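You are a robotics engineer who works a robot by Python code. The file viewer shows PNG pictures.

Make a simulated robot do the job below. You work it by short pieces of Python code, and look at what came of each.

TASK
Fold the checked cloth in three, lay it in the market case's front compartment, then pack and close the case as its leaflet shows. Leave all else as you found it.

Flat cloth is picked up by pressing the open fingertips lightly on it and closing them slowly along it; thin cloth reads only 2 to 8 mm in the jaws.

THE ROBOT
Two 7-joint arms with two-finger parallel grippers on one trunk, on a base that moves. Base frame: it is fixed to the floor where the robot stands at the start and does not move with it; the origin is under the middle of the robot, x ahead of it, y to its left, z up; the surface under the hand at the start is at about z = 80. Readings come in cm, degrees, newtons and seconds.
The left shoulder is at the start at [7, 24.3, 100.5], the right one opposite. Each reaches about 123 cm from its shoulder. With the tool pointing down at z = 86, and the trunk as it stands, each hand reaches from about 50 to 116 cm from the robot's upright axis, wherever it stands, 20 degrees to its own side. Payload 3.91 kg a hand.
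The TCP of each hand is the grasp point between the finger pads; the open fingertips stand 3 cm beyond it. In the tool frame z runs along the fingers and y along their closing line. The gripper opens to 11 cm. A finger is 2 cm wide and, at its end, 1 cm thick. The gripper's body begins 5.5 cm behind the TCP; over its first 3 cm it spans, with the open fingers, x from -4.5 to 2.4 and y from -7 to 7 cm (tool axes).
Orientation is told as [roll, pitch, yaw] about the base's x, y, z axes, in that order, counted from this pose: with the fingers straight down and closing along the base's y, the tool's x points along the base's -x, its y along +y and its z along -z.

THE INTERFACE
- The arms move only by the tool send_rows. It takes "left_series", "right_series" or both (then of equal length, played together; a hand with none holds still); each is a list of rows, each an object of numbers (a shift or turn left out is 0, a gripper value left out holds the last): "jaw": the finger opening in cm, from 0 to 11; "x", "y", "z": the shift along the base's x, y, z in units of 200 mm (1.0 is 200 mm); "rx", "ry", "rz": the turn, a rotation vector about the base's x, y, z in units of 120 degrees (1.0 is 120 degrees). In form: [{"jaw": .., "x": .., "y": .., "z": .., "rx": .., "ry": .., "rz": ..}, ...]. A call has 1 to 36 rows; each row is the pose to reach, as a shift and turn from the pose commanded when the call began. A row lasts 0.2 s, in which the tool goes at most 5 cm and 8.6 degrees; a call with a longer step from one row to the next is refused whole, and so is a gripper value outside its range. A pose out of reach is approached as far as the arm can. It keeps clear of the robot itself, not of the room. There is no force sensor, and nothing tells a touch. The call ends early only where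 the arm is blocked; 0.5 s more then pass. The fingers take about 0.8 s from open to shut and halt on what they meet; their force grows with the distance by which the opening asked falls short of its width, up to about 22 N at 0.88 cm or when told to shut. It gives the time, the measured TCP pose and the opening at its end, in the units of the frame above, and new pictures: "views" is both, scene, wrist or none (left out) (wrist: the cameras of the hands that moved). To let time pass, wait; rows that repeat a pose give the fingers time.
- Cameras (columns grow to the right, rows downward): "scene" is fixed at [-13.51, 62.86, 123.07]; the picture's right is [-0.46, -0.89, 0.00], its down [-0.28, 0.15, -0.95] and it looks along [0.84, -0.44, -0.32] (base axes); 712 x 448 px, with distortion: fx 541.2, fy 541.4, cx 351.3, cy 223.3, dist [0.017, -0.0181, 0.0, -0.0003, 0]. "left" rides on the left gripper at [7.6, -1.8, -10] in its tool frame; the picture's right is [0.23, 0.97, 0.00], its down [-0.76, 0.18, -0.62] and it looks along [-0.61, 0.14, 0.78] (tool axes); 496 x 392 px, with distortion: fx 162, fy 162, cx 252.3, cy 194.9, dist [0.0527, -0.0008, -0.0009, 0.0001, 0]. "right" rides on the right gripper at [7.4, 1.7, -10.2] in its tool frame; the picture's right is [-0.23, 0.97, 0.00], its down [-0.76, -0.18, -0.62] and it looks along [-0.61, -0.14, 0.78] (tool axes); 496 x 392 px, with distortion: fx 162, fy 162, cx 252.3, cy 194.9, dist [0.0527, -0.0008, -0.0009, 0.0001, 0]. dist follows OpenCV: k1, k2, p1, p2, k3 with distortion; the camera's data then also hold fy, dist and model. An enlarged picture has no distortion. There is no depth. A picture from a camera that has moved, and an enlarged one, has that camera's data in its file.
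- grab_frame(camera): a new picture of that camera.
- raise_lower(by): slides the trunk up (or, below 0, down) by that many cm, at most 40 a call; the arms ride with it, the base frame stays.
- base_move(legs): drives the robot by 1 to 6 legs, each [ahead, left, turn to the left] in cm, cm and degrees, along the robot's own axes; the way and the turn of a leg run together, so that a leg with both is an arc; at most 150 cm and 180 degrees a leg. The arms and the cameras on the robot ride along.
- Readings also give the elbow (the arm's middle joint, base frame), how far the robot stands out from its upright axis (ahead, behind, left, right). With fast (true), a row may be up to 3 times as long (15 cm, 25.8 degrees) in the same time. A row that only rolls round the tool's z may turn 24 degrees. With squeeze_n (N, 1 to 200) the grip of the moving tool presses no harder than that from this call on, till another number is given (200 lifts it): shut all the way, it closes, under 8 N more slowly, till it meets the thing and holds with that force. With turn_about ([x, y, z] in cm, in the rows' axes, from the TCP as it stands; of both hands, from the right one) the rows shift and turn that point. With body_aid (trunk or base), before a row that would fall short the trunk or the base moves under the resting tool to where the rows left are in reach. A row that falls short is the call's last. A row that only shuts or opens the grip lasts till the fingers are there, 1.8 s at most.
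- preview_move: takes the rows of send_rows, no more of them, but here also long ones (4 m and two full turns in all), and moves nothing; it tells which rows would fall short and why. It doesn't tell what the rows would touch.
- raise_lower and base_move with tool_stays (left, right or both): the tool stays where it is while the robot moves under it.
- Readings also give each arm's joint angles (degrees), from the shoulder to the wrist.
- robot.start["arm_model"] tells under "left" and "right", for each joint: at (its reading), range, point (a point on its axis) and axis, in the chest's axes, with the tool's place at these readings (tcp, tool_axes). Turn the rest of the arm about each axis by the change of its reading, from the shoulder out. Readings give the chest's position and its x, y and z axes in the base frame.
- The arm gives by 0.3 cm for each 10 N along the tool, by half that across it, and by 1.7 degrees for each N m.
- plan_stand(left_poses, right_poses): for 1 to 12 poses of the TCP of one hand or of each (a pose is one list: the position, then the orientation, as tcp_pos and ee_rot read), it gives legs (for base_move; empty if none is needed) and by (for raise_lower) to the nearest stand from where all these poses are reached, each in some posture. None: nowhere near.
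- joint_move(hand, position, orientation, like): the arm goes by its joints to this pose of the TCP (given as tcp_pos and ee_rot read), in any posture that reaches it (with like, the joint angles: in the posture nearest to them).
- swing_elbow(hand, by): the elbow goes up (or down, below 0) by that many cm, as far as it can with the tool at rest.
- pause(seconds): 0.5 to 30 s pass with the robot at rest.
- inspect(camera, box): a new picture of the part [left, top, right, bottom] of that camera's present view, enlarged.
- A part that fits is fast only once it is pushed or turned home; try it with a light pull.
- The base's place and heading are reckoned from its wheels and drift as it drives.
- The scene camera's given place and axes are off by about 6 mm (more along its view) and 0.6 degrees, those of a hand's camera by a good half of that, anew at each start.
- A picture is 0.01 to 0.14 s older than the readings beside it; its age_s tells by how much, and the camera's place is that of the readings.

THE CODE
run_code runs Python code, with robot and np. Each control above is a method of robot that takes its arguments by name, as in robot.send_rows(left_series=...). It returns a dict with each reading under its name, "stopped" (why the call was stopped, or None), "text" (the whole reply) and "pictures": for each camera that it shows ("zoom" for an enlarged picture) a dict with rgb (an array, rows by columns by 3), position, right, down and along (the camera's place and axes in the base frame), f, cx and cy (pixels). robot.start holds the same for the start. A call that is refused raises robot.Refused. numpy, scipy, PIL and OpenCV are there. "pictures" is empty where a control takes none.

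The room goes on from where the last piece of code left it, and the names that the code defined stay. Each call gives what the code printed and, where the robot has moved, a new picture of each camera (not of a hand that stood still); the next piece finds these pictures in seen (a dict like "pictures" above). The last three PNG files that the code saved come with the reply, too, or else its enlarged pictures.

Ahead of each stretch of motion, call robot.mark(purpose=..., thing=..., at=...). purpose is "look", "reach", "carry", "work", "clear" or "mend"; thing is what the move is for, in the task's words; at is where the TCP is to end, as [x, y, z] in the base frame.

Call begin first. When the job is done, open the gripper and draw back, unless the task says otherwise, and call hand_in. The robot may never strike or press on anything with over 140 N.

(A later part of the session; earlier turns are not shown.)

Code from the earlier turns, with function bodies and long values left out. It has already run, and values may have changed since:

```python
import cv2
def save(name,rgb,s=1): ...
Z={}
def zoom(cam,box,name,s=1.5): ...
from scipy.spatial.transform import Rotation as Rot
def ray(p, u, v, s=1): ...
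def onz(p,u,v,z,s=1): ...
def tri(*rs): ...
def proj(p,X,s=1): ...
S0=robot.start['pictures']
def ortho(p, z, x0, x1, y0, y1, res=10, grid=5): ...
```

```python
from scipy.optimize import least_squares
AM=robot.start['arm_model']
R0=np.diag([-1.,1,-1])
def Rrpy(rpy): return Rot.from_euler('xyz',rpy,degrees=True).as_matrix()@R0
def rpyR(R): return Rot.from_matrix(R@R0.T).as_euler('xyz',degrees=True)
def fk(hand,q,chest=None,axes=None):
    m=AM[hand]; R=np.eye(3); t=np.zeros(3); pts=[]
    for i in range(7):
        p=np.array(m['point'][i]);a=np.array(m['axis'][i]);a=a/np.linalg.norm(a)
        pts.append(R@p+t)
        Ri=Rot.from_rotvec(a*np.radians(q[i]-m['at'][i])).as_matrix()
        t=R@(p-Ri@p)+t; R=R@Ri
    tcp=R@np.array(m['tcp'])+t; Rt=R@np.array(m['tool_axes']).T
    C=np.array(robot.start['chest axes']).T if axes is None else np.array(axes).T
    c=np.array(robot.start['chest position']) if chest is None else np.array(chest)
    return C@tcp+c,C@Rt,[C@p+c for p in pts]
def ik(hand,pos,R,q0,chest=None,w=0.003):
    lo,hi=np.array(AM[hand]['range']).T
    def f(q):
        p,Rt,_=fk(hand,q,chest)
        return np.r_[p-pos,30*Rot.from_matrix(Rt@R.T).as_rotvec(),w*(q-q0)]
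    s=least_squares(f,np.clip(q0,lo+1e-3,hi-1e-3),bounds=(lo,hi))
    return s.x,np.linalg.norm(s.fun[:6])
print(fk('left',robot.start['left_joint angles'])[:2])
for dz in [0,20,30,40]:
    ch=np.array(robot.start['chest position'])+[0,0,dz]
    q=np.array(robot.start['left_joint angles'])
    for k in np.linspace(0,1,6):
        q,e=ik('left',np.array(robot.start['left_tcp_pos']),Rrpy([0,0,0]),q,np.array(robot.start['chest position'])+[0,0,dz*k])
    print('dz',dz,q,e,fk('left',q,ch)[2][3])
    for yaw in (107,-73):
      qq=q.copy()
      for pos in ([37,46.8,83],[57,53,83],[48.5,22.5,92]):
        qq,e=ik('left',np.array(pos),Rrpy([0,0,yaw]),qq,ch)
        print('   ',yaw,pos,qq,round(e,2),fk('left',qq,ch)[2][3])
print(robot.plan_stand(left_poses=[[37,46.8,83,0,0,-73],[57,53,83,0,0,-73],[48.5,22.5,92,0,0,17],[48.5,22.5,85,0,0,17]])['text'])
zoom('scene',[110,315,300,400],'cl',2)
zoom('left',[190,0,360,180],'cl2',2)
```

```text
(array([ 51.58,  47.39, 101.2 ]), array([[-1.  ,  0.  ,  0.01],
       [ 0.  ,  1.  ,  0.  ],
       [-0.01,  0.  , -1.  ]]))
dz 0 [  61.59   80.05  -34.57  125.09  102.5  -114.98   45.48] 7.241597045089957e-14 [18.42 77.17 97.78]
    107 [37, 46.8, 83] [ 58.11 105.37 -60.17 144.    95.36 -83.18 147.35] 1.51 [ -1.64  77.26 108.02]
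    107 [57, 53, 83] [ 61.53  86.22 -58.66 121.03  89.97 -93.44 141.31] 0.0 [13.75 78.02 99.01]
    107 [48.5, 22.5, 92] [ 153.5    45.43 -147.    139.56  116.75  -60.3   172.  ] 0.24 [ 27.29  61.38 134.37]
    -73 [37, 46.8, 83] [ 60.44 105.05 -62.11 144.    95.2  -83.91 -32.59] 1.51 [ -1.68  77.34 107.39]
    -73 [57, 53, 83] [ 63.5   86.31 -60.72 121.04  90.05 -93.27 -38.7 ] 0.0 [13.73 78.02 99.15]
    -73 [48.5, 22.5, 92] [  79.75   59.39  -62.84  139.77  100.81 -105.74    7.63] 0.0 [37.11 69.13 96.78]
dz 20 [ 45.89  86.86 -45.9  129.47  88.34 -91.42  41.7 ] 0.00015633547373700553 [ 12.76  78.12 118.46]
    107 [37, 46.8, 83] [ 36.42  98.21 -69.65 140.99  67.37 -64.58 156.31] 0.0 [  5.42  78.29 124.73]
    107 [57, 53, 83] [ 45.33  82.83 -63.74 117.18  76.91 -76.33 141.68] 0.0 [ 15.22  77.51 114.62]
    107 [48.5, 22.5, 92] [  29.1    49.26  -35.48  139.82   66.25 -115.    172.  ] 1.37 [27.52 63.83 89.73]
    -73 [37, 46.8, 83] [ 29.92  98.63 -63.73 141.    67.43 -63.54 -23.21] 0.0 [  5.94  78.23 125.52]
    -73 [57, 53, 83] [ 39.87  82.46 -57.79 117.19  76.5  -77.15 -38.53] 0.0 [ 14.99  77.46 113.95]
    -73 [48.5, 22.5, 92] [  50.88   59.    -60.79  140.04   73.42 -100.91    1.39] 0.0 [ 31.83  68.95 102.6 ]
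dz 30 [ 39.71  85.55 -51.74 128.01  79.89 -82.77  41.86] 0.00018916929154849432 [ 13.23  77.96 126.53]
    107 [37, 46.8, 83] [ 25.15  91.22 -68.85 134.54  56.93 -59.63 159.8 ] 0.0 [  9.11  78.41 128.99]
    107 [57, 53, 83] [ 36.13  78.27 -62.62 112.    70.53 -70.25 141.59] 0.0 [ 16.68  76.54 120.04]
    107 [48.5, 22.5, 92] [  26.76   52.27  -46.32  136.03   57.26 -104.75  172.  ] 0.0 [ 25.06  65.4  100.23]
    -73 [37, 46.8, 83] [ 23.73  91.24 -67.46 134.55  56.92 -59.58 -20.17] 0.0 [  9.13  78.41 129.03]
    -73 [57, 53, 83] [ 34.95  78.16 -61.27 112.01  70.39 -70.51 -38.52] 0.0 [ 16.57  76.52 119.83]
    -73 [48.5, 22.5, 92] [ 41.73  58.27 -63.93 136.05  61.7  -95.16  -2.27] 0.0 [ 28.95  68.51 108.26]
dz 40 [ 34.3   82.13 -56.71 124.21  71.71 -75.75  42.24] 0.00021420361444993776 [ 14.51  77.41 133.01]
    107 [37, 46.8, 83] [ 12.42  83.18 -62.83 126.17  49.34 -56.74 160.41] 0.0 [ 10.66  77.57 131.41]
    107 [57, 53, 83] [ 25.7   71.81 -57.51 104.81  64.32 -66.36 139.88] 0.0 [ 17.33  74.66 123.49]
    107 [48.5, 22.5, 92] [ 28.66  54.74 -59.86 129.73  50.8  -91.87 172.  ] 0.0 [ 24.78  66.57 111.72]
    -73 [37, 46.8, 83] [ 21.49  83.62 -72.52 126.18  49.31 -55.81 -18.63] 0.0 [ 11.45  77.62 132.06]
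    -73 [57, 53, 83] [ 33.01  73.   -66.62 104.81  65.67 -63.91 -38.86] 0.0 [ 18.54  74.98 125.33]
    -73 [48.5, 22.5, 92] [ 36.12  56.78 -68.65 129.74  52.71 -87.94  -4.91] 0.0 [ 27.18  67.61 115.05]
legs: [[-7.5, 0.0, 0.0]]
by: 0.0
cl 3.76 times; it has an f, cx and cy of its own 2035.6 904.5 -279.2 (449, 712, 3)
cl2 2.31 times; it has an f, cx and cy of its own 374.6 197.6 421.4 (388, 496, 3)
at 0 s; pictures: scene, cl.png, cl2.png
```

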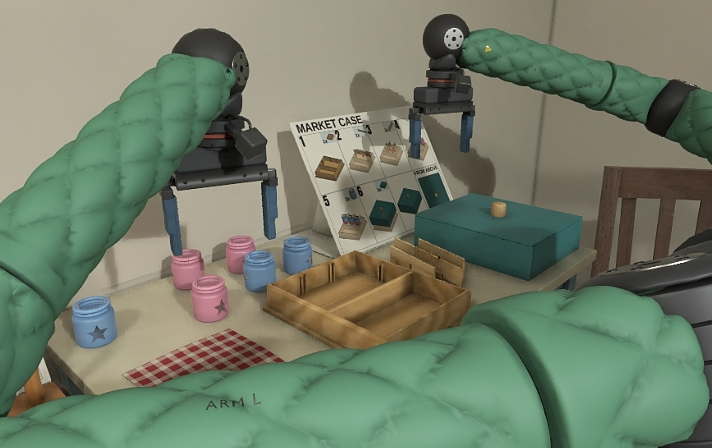

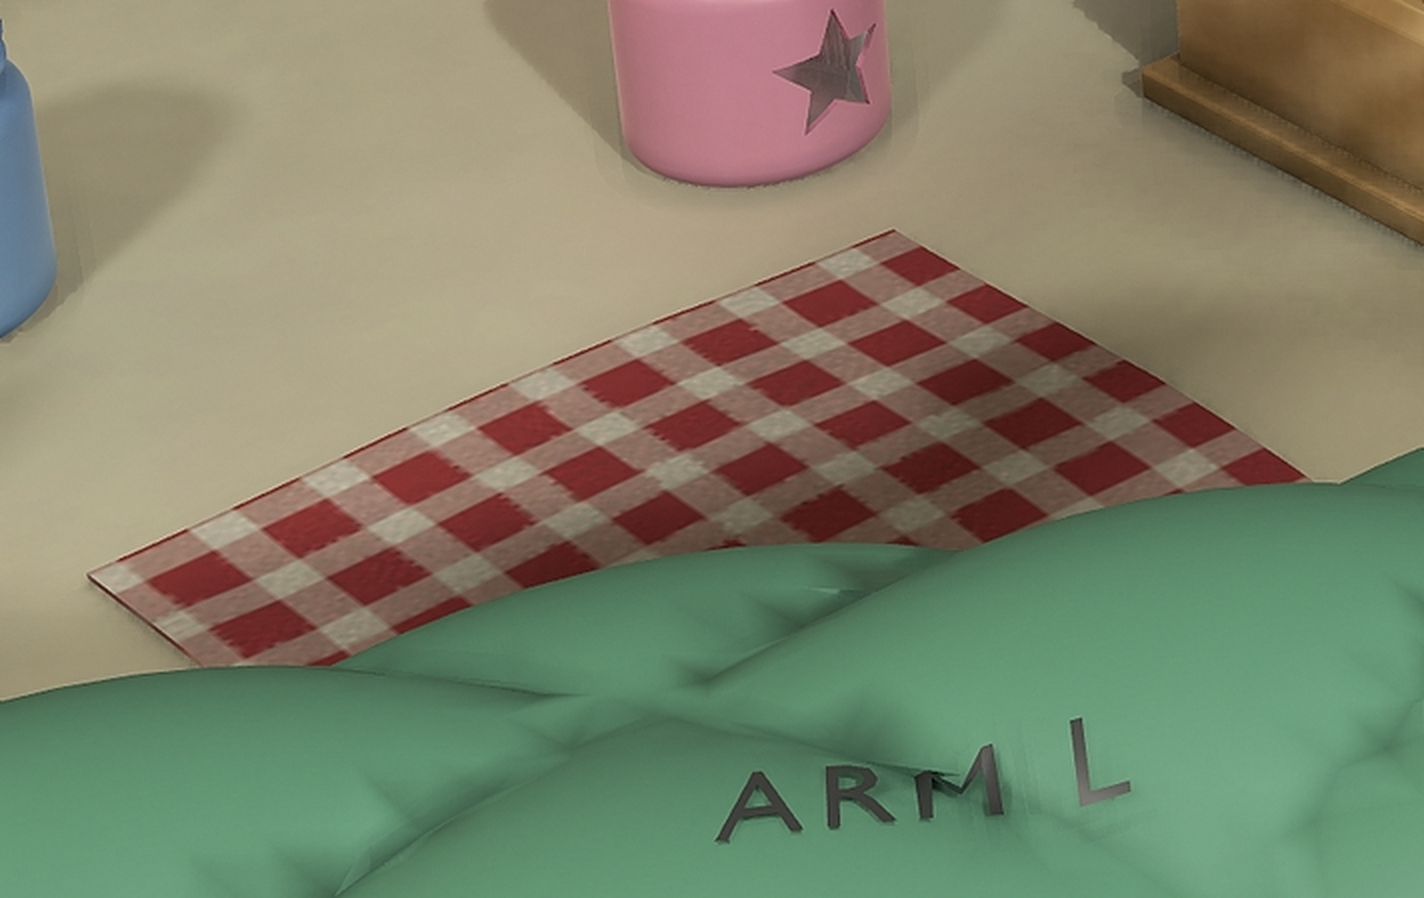

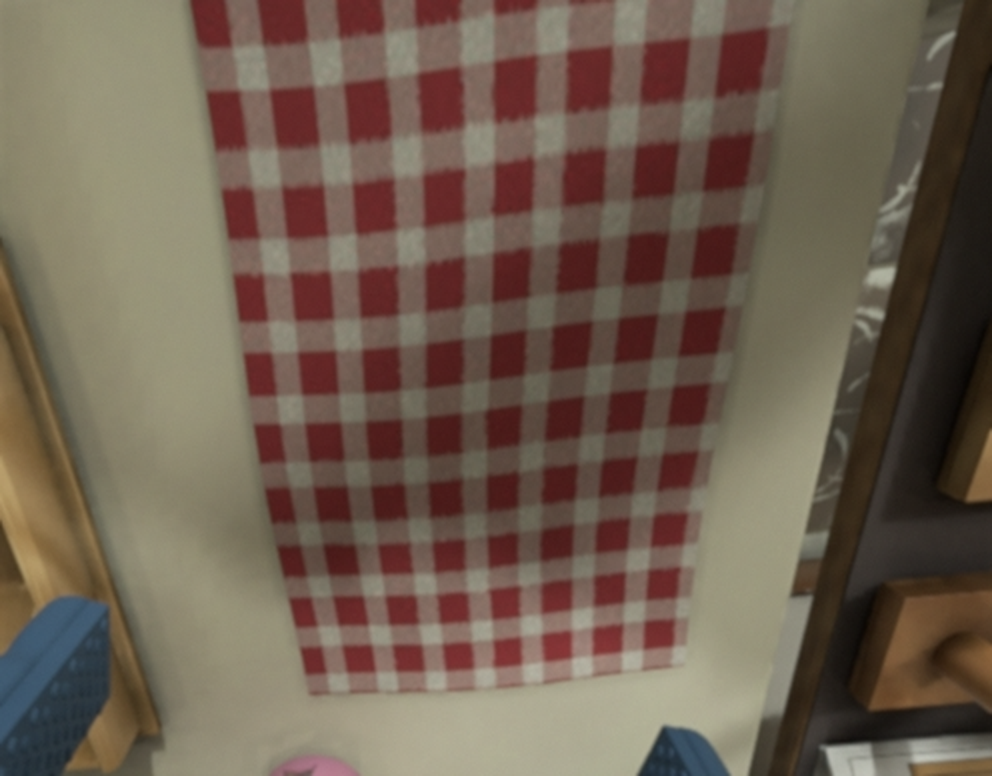

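```python
robot.mark(purpose='reach',thing='checked cloth',at=[52.5,47.7,100.6])
r=robot.raise_lower(by=38,tool_stays='both')
print(r['text'])
last=r
```

```text
t: 6.3
left_tcp_pos: [52.58, 47.67, 100.41]
left_ee_rot: [-0.1, 0.3, 0.0]
left_finger_gap: 10.98
left_joint angles: [34.4, 83.8, -54.9, 126.6, 73.2, -76.8, 43.0]
left_elbow: [13.7, 77.69, 132.15]
right_tcp_pos: [74.01, -1.94, 103.51]
right_ee_rot: [0.0, 0.1, -0.1]
right_finger_gap: 10.99
right_joint angles: [77.7, 30.6, -91.0, 102.2, -102.2, 85.1, -107.8]
right_elbow: [54.47, -48.32, 128.22]
trunk travel left (down, up): [-83.0, 11.0]
robot x, y, heading: [0.24, -0.32, -0.2]
stands out: [79.4, 27.0, 86.8, 55.8]
chest position: [1.1, 0.4, 138.41]
chest axes: [[1.0, 0.0, -0.008], [0.0, 1.0, -0.003], [0.008, 0.003, 1.0]]
at 6 s; pictures: scene
```

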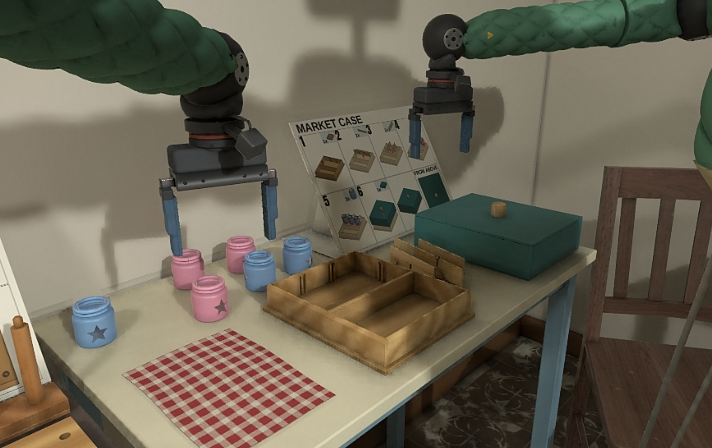

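```python
zoom('scene',[110,310,345,448],'cl',2)
zoom('scene',[250,235,490,385],'case2',2)
zoom('scene',[150,170,290,262],'lf',2)
```

```text
cl 3.04 times; it has an f, cx and cy of its own 1644.9 730.8 -247.5 (449, 712, 3)
case2 2.97 times; it has an f, cx and cy of its own 1606.7 300.5 -32.7 (449, 712, 3)
lf 4.89 times; it has an f, cx and cy of its own 2644.1 996.2 260.0 (449, 712, 3)
at 6 s; pictures: cl.png, case2.png, lf.png
```

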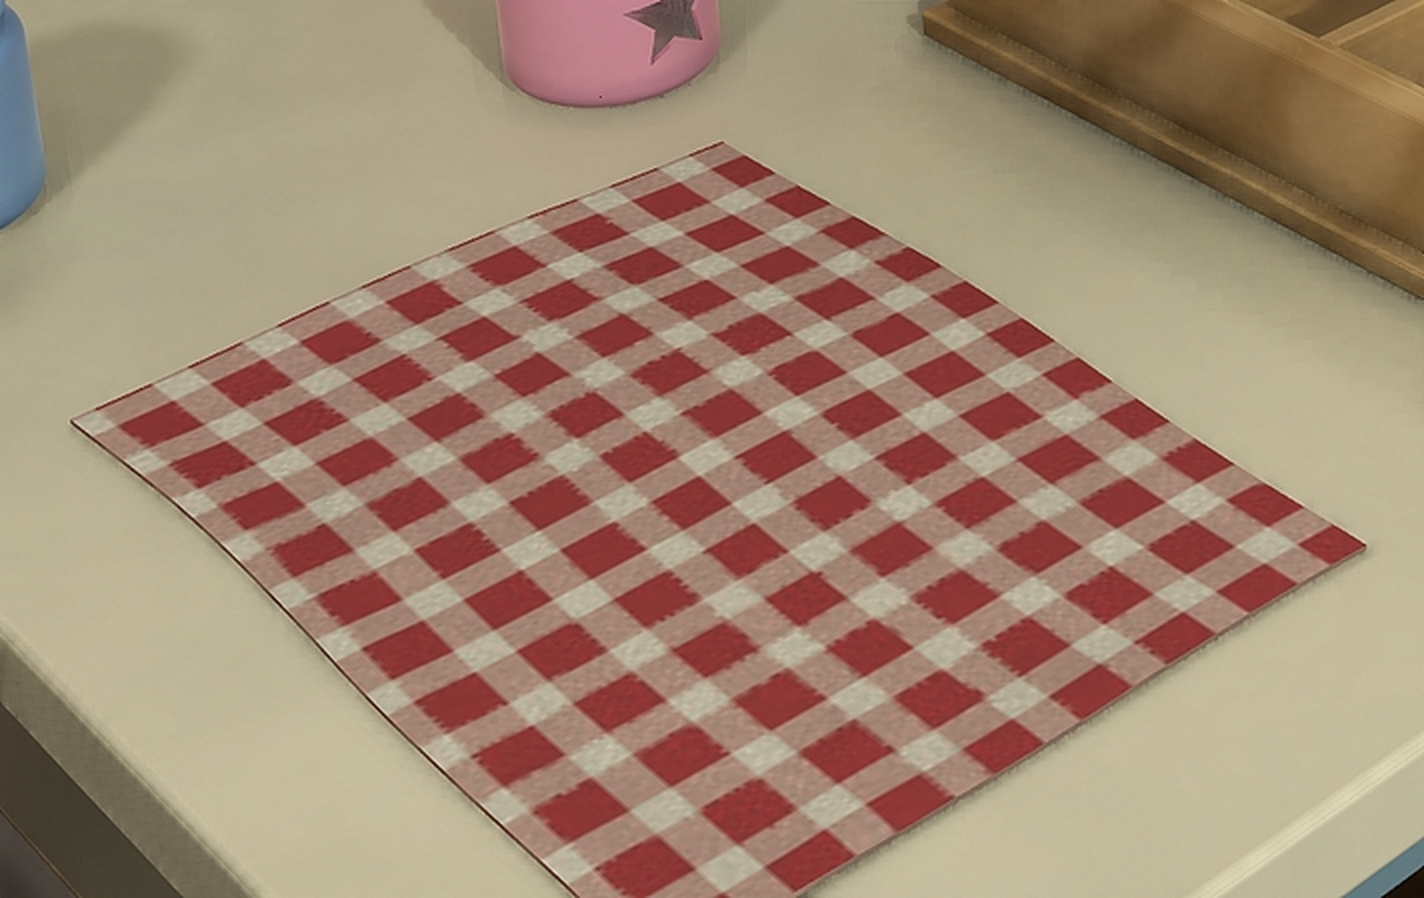

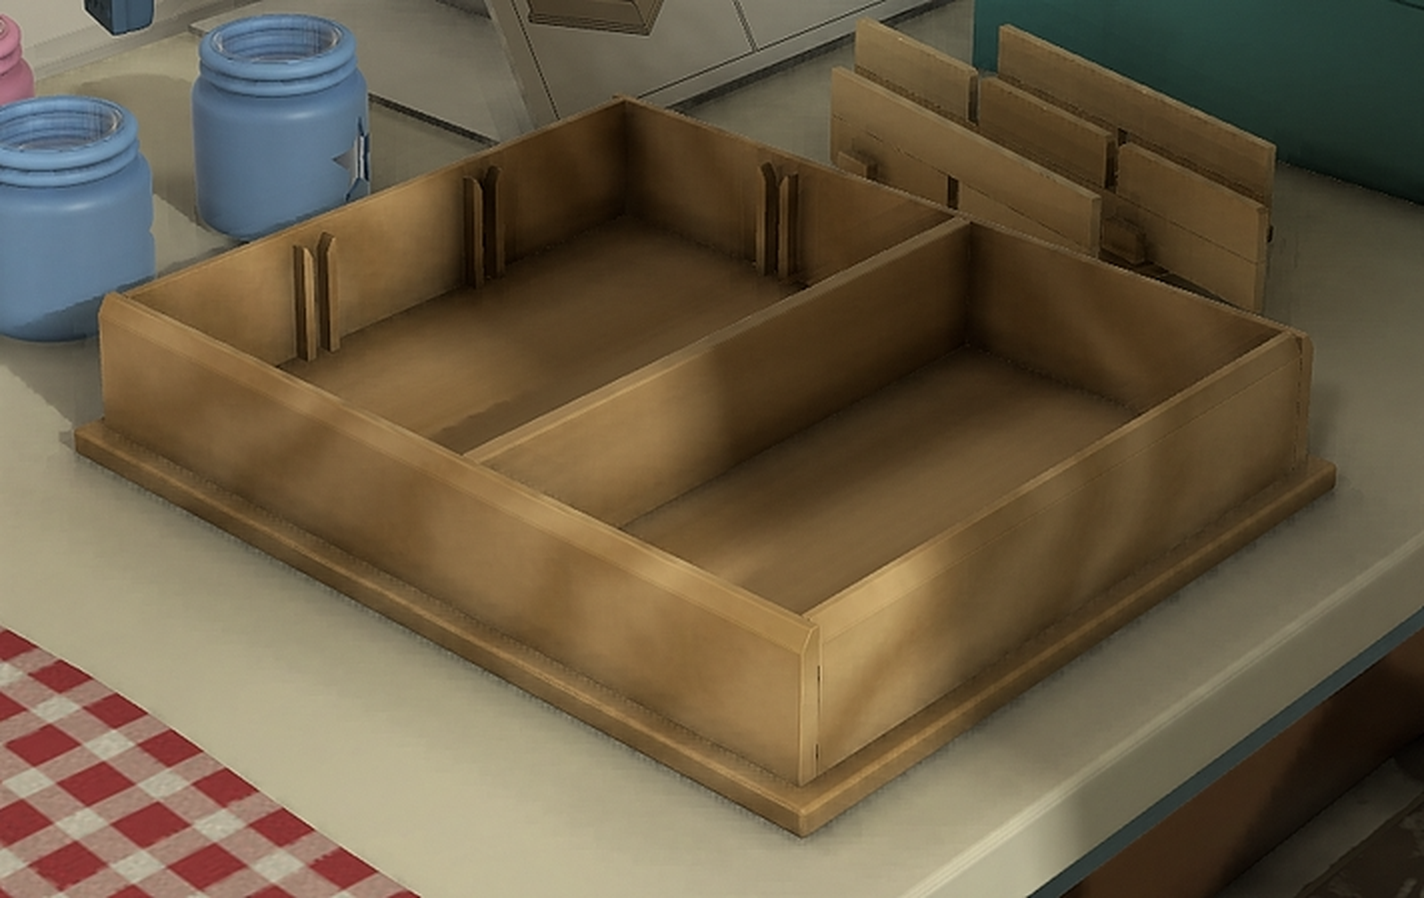

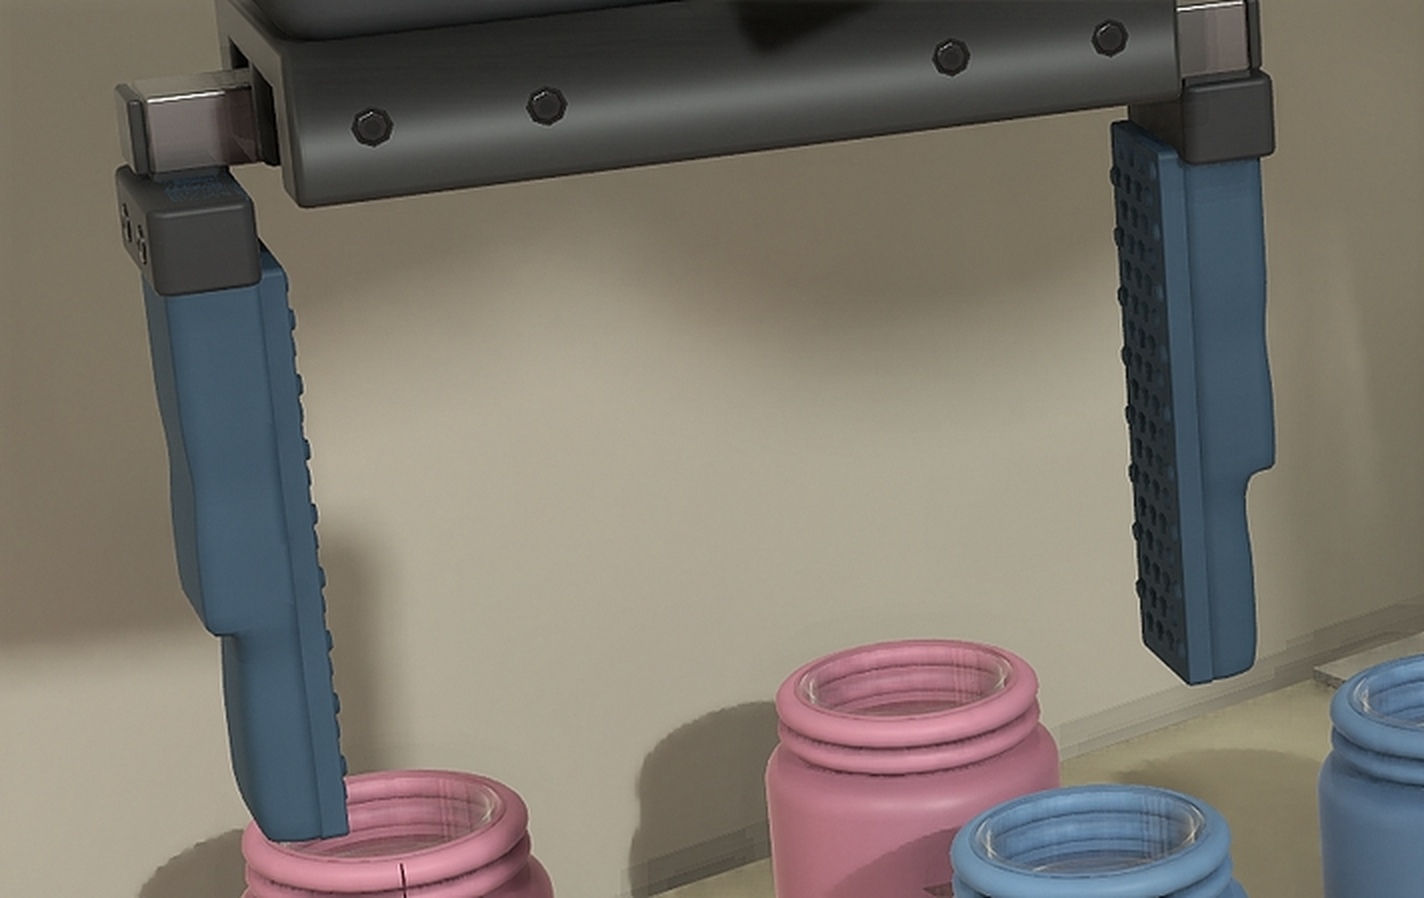

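```python
zoom('scene',[395,90,495,165],'rf',2)
zoom('left',[130,120,370,240],'lfl',2.5)
zoom('right',[130,120,400,240],'rfr',2.5)
```

```text
rf 6.00 times; it has an f, cx and cy of its own 3245.9 -205.6 798.2 (449, 712, 3)
lfl 2.12 times; it has an f, cx and cy of its own 344.1 252.5 224.6 (388, 496, 3)
rfr 1.90 times; it has an f, cx and cy of its own 308.1 226.1 221.4 (388, 496, 3)
at 6 s; pictures: rf.png, lfl.png, rfr.png
```

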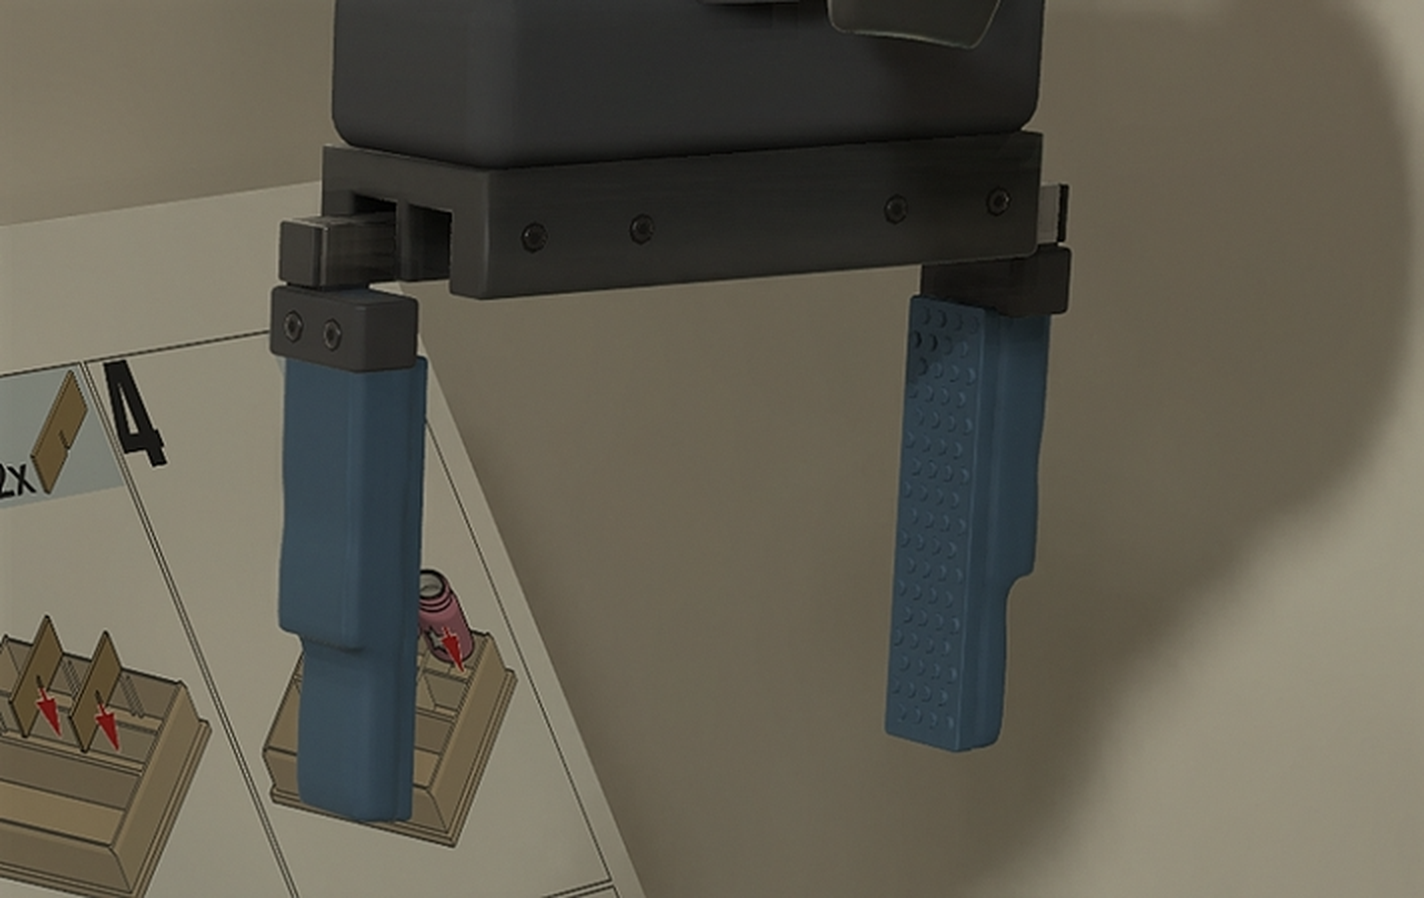

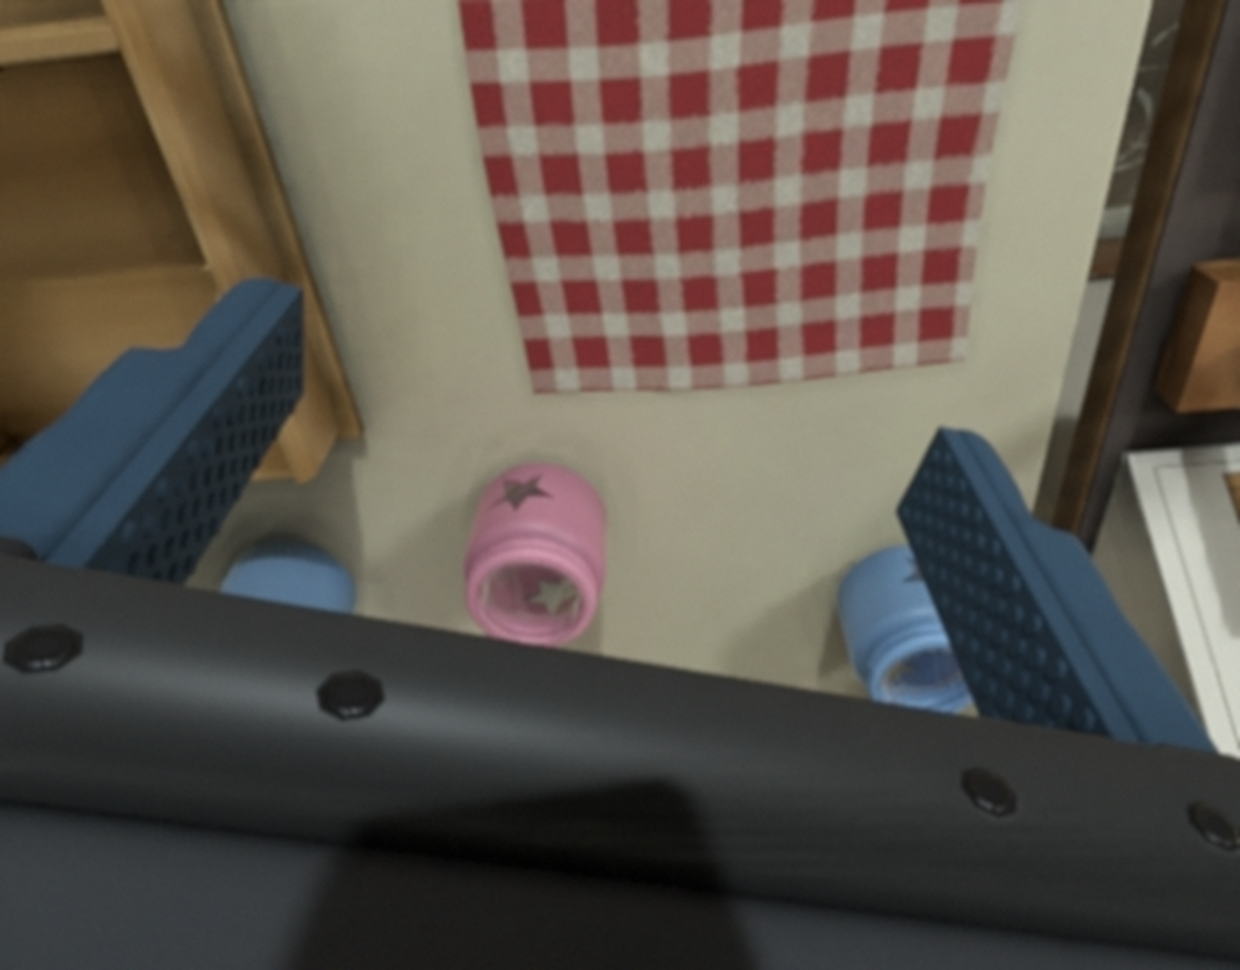

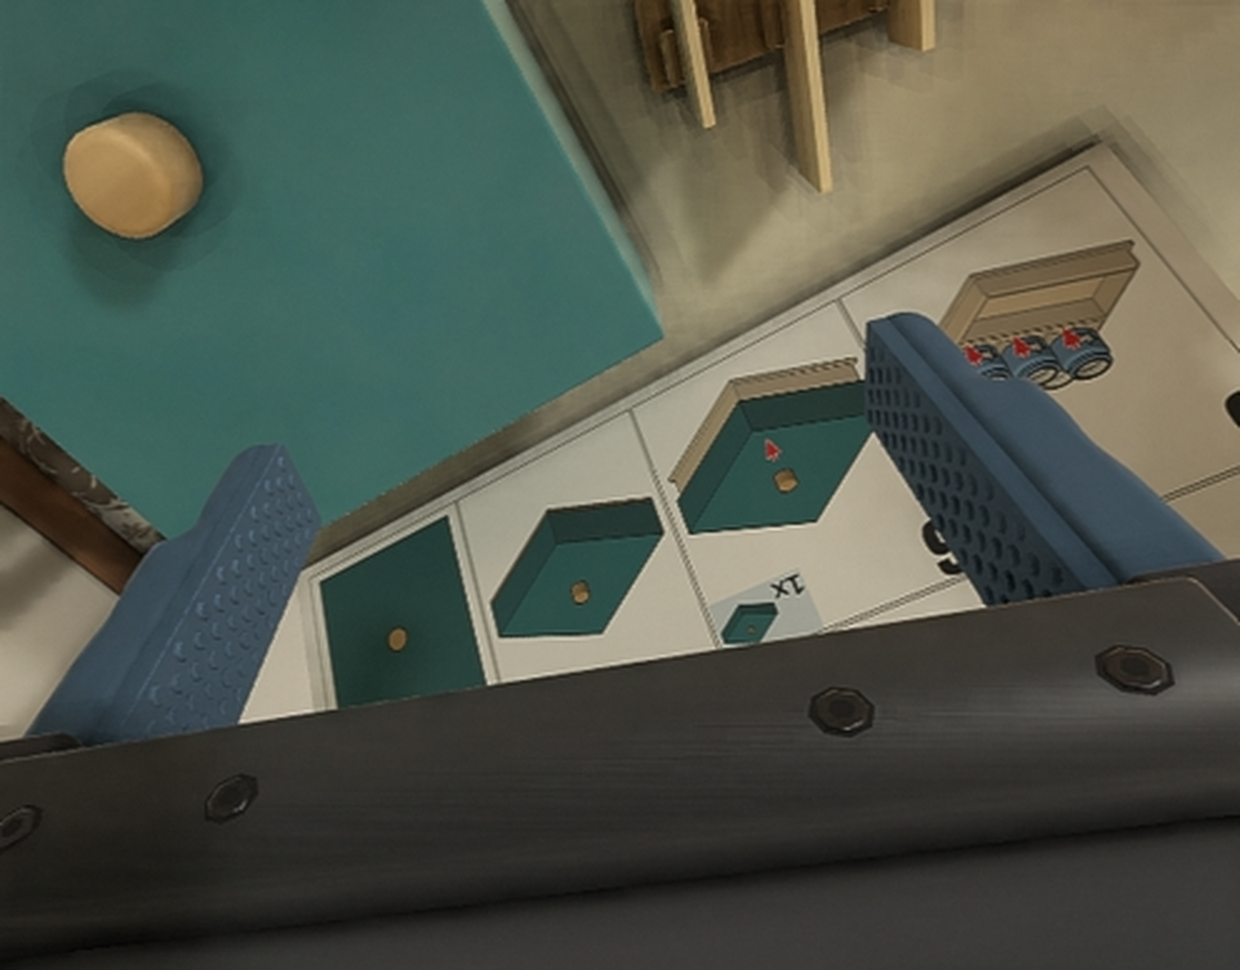

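```python
POSE={}   # picture name -> (camera, readings)
def reg(name,cam,rd): POSE[name]=(cam,{h:(np.array(rd[h+'_tcp_pos']),Rrpy(rd[h+'_ee_rot']),rd[h+'_finger_gap']) for h in('left','right')})
for n in ['a','b','c','case','jars','lid']: reg(n,'scene',robot.start)
for n in ['L0','cl2']: reg(n,'left',robot.start)
for n in ['R0','R1']: reg(n,'right',robot.start)
for n in ['cl','case2','lf','rf']: reg(n,'scene',last)
reg('lfl','left',last);reg('rfr','right',last)
SC={n:2 for n in Z}; SC['lfl']=SC['rfr']=2.5
def zoom(cam,box,name,s=2,show=True):
    r=robot.inspect(camera=cam,box=box)
    p=r['pictures']['zoom']; Z[name]=p; SC[name]=s; reg(name,cam,last)
    if show: save(name+'.png',p['rgb'],s)
    return p
def frame(cam,name,s=2,show=True):
    r=robot.grab_frame(camera=cam)
    p=r['pictures'][cam]; Z[name]=p; SC[name]=s; reg(name,cam,last)
    if show: save(name+'.png',p['rgb'],s)
    return p
CAL={c:np.zeros(6) for c in('scene','left','right')}
def corr(p,cam,cal=None):
    d=(CAL if cal is None else cal)[cam]
    M=np.stack([p['right'],p['down'],p['along']],1)
    U,_,Vt=np.linalg.svd(M);M=U@Vt
    M2=M@Rot.from_rotvec(np.radians(d[3:])).as_matrix()
    q=dict(p);q['position']=np.array(p['position'])+M@d[:3];q['right'],q['down'],q['along']=M2.T
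    return q
def C(name,cal=None): return corr(Z[name],POSE[name][0],cal)
def OZ(name,u,v,z): return onz(C(name),u,v,z,SC[name])
def RAY(name,u,v): return ray(C(name),u,v,SC[name])
def PJ(name,X): return proj(C(name),X,SC[name])
# tool-point observations: (pic, hand, pointname, u, v)
TOBS=[('lf','left','t+n',349,833),('lf','left','t-n',1189,685),('lf','left','t-f',1143,641),
('lf','left','s2',372,127),('lf','left','s1',546,106),('lf','left','s-1',951,57),('lf','left','s-2',1109,38),
('lfl','left','t-n',302,290),('lfl','left','t-f',303,388),('lfl','left','t+n',941,428),('lfl','left','t+f',897,511),
('lfl','left','s-2',44,648),('lfl','left','s-1',350,694),('lfl','left','s1',989,791),('lfl','left','s2',1213,825),
('rf','right','t+n',411,819),('rf','right','t-n',960,751),('rf','right','t-f',885,733),
('rf','right','s2',535,236),('rf','right','s1',642,228),('rf','right','s-1',897,209),('rf','right','s-2',998,201),
('rfr','right','t-n',283,444),('rfr','right','t-f',322,522),('rfr','right','t+n',867,322),('rfr','right','t+f',866,420),
('rfr','right','s-2',15,825),('rfr','right','s-1',231,797),('rfr','right','s1',842,711),('rfr','right','s2',1134,669)]
for o in TOBS:
    if o[2][0]=='t':
        P,R,g=POSE[o[0]][1][o[1]]
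        X=P+R@np.array([1 if o[2][2]=='n' else -1,(g/2)*(1 if o[2][1]=='+' else -1),3])
        print(o,PJ(o[0],X))
# white squares of the cloth
def squares(name,quad,ij):
    H=cv2.getPerspectiveTransform(np.float32(ij),np.float32(quad))
    im=cv2.resize(Z[name]['rgb'],None,fx=SC[name],fy=SC[name],interpolation=cv2.INTER_CUBIC).astype(float)
    g=cv2.GaussianBlur(im[...,1],(0,0),2)
    out={}
    for i in range(7):
        for j in range(1,12):
            c=np.array([i,j],float)
            ok=True
            for it in range(4):
                a=np.linspace(-.36,.36,25);A,B=np.meshgrid(a,a)
                pts=np.stack([A.ravel()+c[0],B.ravel()+c[1]],1)
                uv=cv2.perspectiveTransform(pts[None],H)[0]
                if uv.min()<0 or uv[:,0].max()>g.shape[1]-1 or uv[:,1].max()>g.shape[0]-1: ok=False;break
                val=cv2.remap(g.astype(np.float32),uv[:,0][None].astype(np.float32),uv[:,1][None].astype(np.float32),1)[0]
                hi=np.percentile(val,90);lo=np.percentile(val,40)
                w=np.clip((val-lo)/(hi-lo)-.35,0,.3)
                c=(pts*w[:,None]).sum(0)/w.sum()
            if ok: out[i,j]=cv2.perspectiveTransform(c[None,None],H)[0,0]
    return out
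q1=squares('cl',[(680,168),(180,383),(1187,500),(668,812)],[(0,0),(6,0),(0,9),(6,9)])
q2=squares('cl2',[(336,682),(631,660),(260,165),(698,112)],[(0,0),(6,0),(0,8),(6,8)])
for n,q in(('cl',q1),('cl2',q2)):
    im=cv2.resize(Z[n]['rgb'],None,fx=2,fy=2,interpolation=cv2.INTER_CUBIC)
    for k,v in q.items():
        cv2.circle(im,tuple(int(x) for x in v),3,(0,0,255),-1);cv2.putText(im,'%d,%d'%k,tuple(int(x) for x in v),0,.4,(0,0,0))
    save('q'+n+'.png',im)
```

```text
('lf', 'left', 't+n', 349, 833) [[297.08 890.48]]
('lf', 'left', 't-n', 1189, 685) [[1126.33  746.23]]
('lf', 'left', 't-f', 1143, 641) [[1079.66  701.52]]
('lfl', 'left', 't-n', 302, 290) [[311.21 330.14]]
('lfl', 'left', 't-f', 303, 388) [[311.15 436.74]]
('lfl', 'left', 't+n', 941, 428) [[947.09 464.14]]
('lfl', 'left', 't+f', 897, 511) [[899.97 550.72]]
('rf', 'right', 't+n', 411, 819) [[356.45 891.  ]]
('rf', 'right', 't-n', 960, 751) [[894.69 827.71]]
('rf', 'right', 't-f', 885, 733) [[821.86 807.04]]
('rfr', 'right', 't-n', 283, 444) [[292.53 458.42]]
('rfr', 'right', 't-f', 322, 522) [[333.73 536.7 ]]
('rfr', 'right', 't+n', 867, 322) [[862.87 339.37]]
('rfr', 'right', 't+f', 866, 420) [[861.98 435.48]]
at 6 s; pictures: qcl.png, qcl2.png
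```

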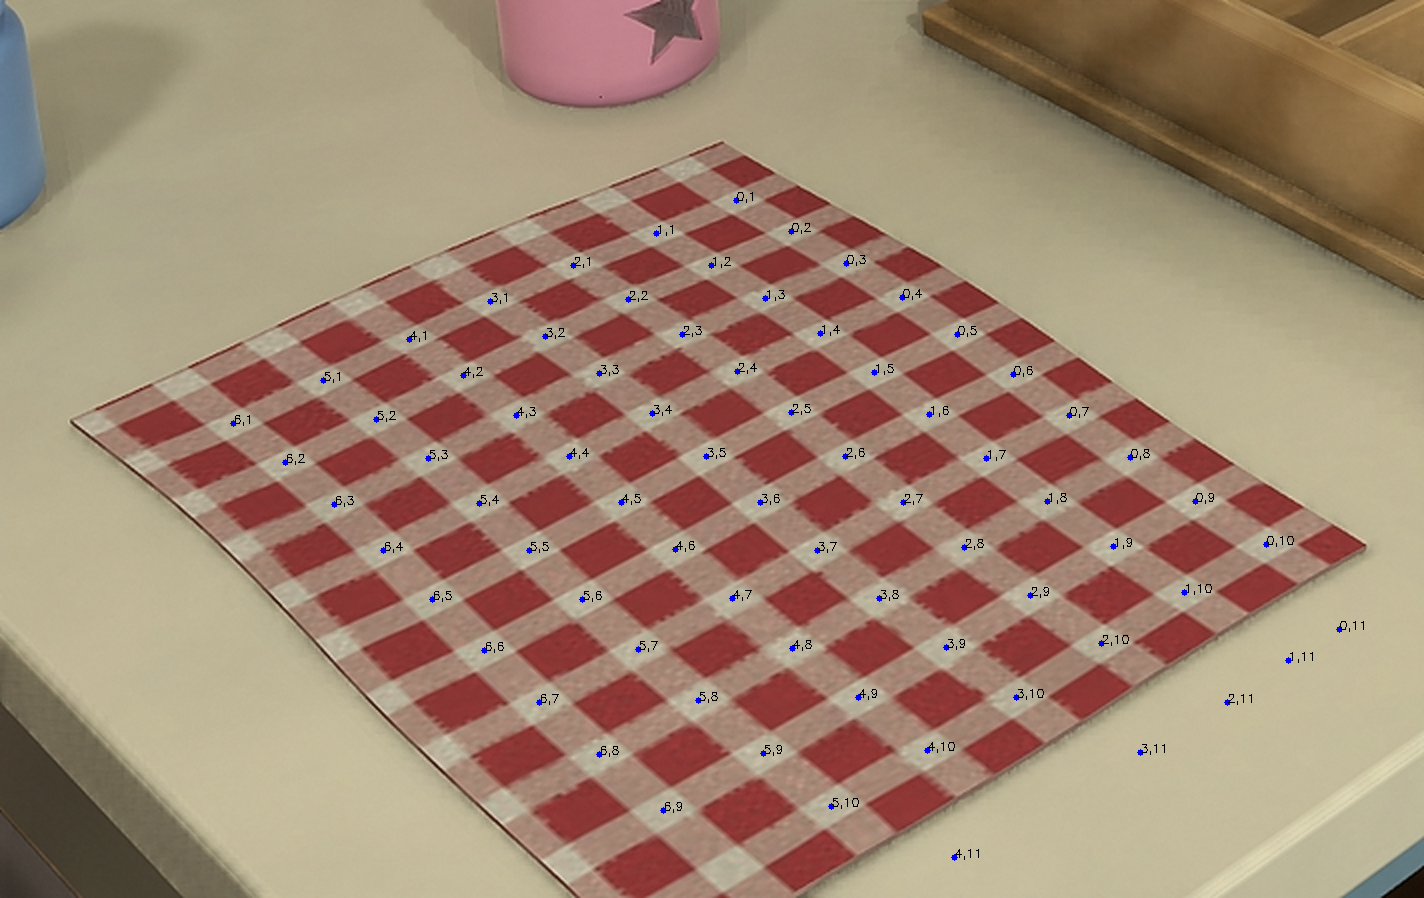

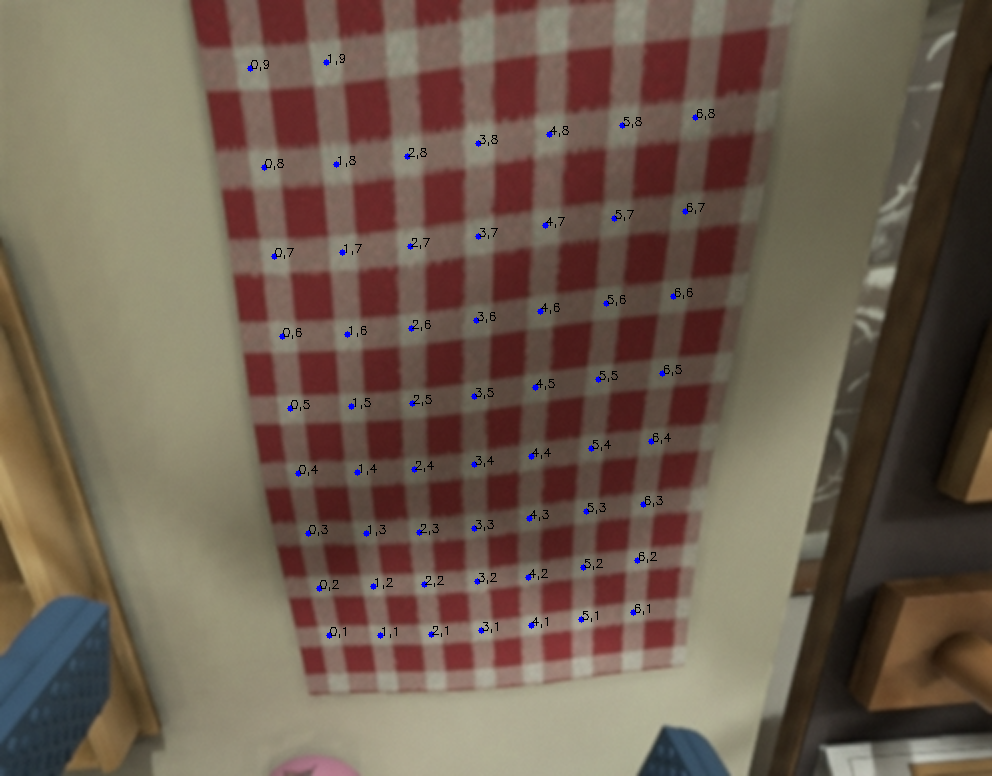

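```python
WOBS=[]  # (pic, name, u, v, sigma_px)
for k in q2:
    if k in q1 and k[1]<=9:
        WOBS+= [('cl','c%d_%d'%k,*q1[k],3),('cl2','c%d_%d'%k,*q2[k],2)]
WOBS+=[('case','ld_far',868,93,2),('R1','ld_far',443,635,2),('case','s1_far',842,145,2),('R1','s1_far',567,463,2),('case','s2_far',1018,99,2),('R1','s2_far',303,557,2),
('lid','lid_fl',218,226,2),('rfr','lid_fl',664,337,2),('lid','lid_nr',1254,243,2),('R0','lid_nr',0,128,3),
('case2','base_bl',75,433,3),('lfl','base_bl',361,440,3),('case2','in_br',626,100,3),('R1','in_br',944,338,4),
('case2','mid_l',470,457,4),('L0','mid_l',288,192,3),('case2','mid_r',962,221,3),('L0','mid_r',5,227,3)]
FIX=[]  # extra constraints: functions (pts,glob)->residual list
PTS={}
GL=dict(w=0.95,tz=3.0,sx=2.0,sy1=2.75,sy2=5.0,sz=-6.5,zt=80.3,gap=0.0)
GLP=dict(w=(1,.1),tz=(3,.1),sx=(2,1),sy1=(2.75,1),sy2=(5,1),sz=(-6.5,1),zt=(80,2),gap=(0,.05))
def toolpt(n,g,G):
    if n[0]=='t': return np.array([G['w']*(1 if n[2]=='n' else -1),(g/2+G['gap'])*(1 if n[1]=='+' else -1),G['tz']])
    k=int(n[1:]); return np.array([G['sx'],np.sign(k)*G['sy%d'%abs(k)],G['sz']])
def BA(verbose=True):
    names=sorted({o[1] for o in WOBS})
    for n in names:
        if n not in PTS:
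            rs=[RAY(o[0],o[2],o[3]) for o in WOBS if o[1]==n]
            PTS[n]=tri(*rs)[0] if len(rs)>1 else rs[0][0]+rs[0][1]*(83-rs[0][0][2])/rs[0][1][2]
    gk=list(GL); pics=sorted({o[0] for o in WOBS}|{o[0] for o in TOBS})
    idx={n:i for i,n in enumerate(names)}
    by={p:[o for o in WOBS if o[0]==p] for p in pics}; tby={p:[o for o in TOBS if o[0]==p] for p in pics}
    def unpack(x):
        cal={c:x[6*i:6*i+6] for i,c in enumerate(('scene','left','right'))}
        G=dict(zip(gk,x[18:18+len(gk)])); P=x[18+len(gk):].reshape(-1,3)
        return cal,G,P
    def f(x,rep=False):
        cal,G,P=unpack(x); res=[]
        res+=list(cal['scene']/[.4,.4,.7,.4,.4,.4])+list(cal['left']/[.25,.25,.3,.25,.25,.25])+list(cal['right']/[.25,.25,.3,.25,.25,.25])
        res+=[(G[k]-GLP[k][0])/GLP[k][1] for k in gk]
        for p in pics:
            c=C(p,cal)
            if by[p]:
                e=proj(c,P[[idx[o[1]] for o in by[p]]],SC[p])-np.array([o[2:4] for o in by[p]],float)
                res+=list((e/np.array([[o[4]] for o in by[p]])).ravel())
                if rep:
                    print(p,'rms',np.sqrt((e**2).mean()).round(1),[(o[1],ee.round(0)) for o,ee in zip(by[p],e) if np.abs(ee).max()>2*o[4]])
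            if tby[p]:
                X=[POSE[p][1][o[1]][0]+POSE[p][1][o[1]][1]@toolpt(o[2],POSE[p][1][o[1]][2],G) for o in tby[p]]
                e=proj(c,X,SC[p])-np.array([o[3:5] for o in tby[p]],float)
                res+=list((e/3).ravel())
                if rep: print(p,'tool',e.round(0).tolist())
        res+=[(P[idx[n]][2]-G['zt']-0.2)/.05 for n in names if n[0]=='c' and n[1].isdigit()]
        D={n:P[idx[n]] for n in names}
        for fn in FIX: res+=list(fn(D,G))
        return np.array(res)
    x0=np.r_[CAL['scene'],CAL['left'],CAL['right'],[GL[k] for k in gk],np.ravel([PTS[n] for n in names])]
    s=least_squares(f,x0,loss='soft_l1',f_scale=2,max_nfev=30)
    cal,G,P=unpack(s.x); CAL.update({k:v.copy() for k,v in cal.items()}); GL.update(G)
    for n in names: PTS[n]=P[idx[n]].copy()
    if verbose:
        f(s.x,True); sd=np.sqrt(np.diag(np.linalg.pinv(s.jac.T@s.jac)))
        print(CAL); print({k:(round(v,2),round(sd[18+i],2)) for i,(k,v) in enumerate(GL.items())})
        for n in names:
            if not(n[0]=='c' and n[1].isdigit()): print(n,PTS[n])
BA()
zc=GL['zt']+.2
cor=[OZ('cl',u,v,zc) for u,v in [(723,142),(70,421),(1366,546)]]
print(cor,np.linalg.norm(cor[0]-cor[1]),np.linalg.norm(cor[0]-cor[2]))
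print('near edge',[OZ('cl',u,v,zc) for u,v in [(1216,635),(1080,722),(950,800),(800,893)]])
print('left edge',[OZ('cl',u,v,zc) for u,v in [(200,525),(380,712),(570,893)]])
print('far edge',[OZ('cl',u,v,zc) for u,v in [(560,205),(412,266),(240,348)]])
```

```text
L0 rms 0.5 []
R0 rms 0.4 []
R1 rms 1.3 []
case rms 0.4 []
case2 rms 1.1 []
cl rms 0.5 []
cl2 rms 0.3 []
lf tool [[1.0, 0.0], [1.0, -0.0], [1.0, 1.0], [1.0, -0.0], [0.0, -0.0], [0.0, 0.0], [0.0, 0.0]]
lfl rms 1.2 []
lfl tool [[3.0, -1.0], [3.0, 5.0], [-0.0, 0.0], [-1.0, 2.0], [0.0, -3.0], [-0.0, -1.0], [-0.0, 2.0], [1.0, 3.0]]
lid rms 0.5 []
rf tool [[-1.0, -2.0], [-2.0, -0.0], [2.0, -2.0], [-1.0, 1.0], [-0.0, 0.0], [0.0, 0.0], [0.0, 1.0]]
rfr rms 0.7 []
rfr tool [[0.0, -1.0], [2.0, -1.0], [2.0, 0.0], [1.0, -3.0], [1.0, 3.0], [-1.0, 0.0], [-1.0, -0.0], [-1.0, 0.0]]
{'scene': array([-0.52,  0.47,  0.34, -0.36, -0.25,  0.29]), 'left': array([ 0.14,  0.7 , -0.2 , -0.03, -0.14, -0.16]), 'right': array([-0.07,  0.32,  0.19,  0.14,  0.45, -0.19])}
{'w': (np.float64(0.96), np.float64(0.02)), 'tz': (np.float64(3.04), np.float64(0.09)), 'sx': (np.float64(2.36), np.float64(0.04)), 'sy1': (np.float64(2.52), np.float64(0.01)), 'sy2': (np.float64(4.58), np.float64(0.02)), 'sz': (np.float64(-6.34), np.float64(0.1)), 'zt': (np.float64(79.79), np.float64(0.13)), 'gap': (np.float64(0.09), np.float64(0.02))}
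base_bl [65.35 39.37 80.47]
in_br [71.12 18.99 84.66]
ld_far [75.63  7.24 83.82]
lid_fl [78.37  0.64 87.1 ]
lid_nr [ 60.29 -28.96  87.08]
mid_l [51.6  33.58 84.72]
mid_r [58.07 14.77 84.63]
s1_far [71.96 10.53 83.84]
s2_far [72.62  3.36 83.92]
[array([62.02, 45.91, 79.99]), array([56.75, 62.07, 79.99]), array([39.27, 38.6 , 79.99])] 16.994356359572336 23.89429201948047
near edge [array([38.1 , 42.5 , 79.99]), array([36.94, 45.85, 79.99]), array([36.04, 48.78, 79.99]), array([35.  , 51.96, 79.99])]
left edge [array([51.43, 60.03, 79.99]), array([43.55, 57.75, 79.99]), array([36.93, 55.62, 79.99])]
far edge [array([60.87, 50.33, 79.99]), array([59.72, 54.12, 79.99]), array([57.99, 58.3 , 79.99])]
at 6 s; pictures: none, as the robot has not moved
```

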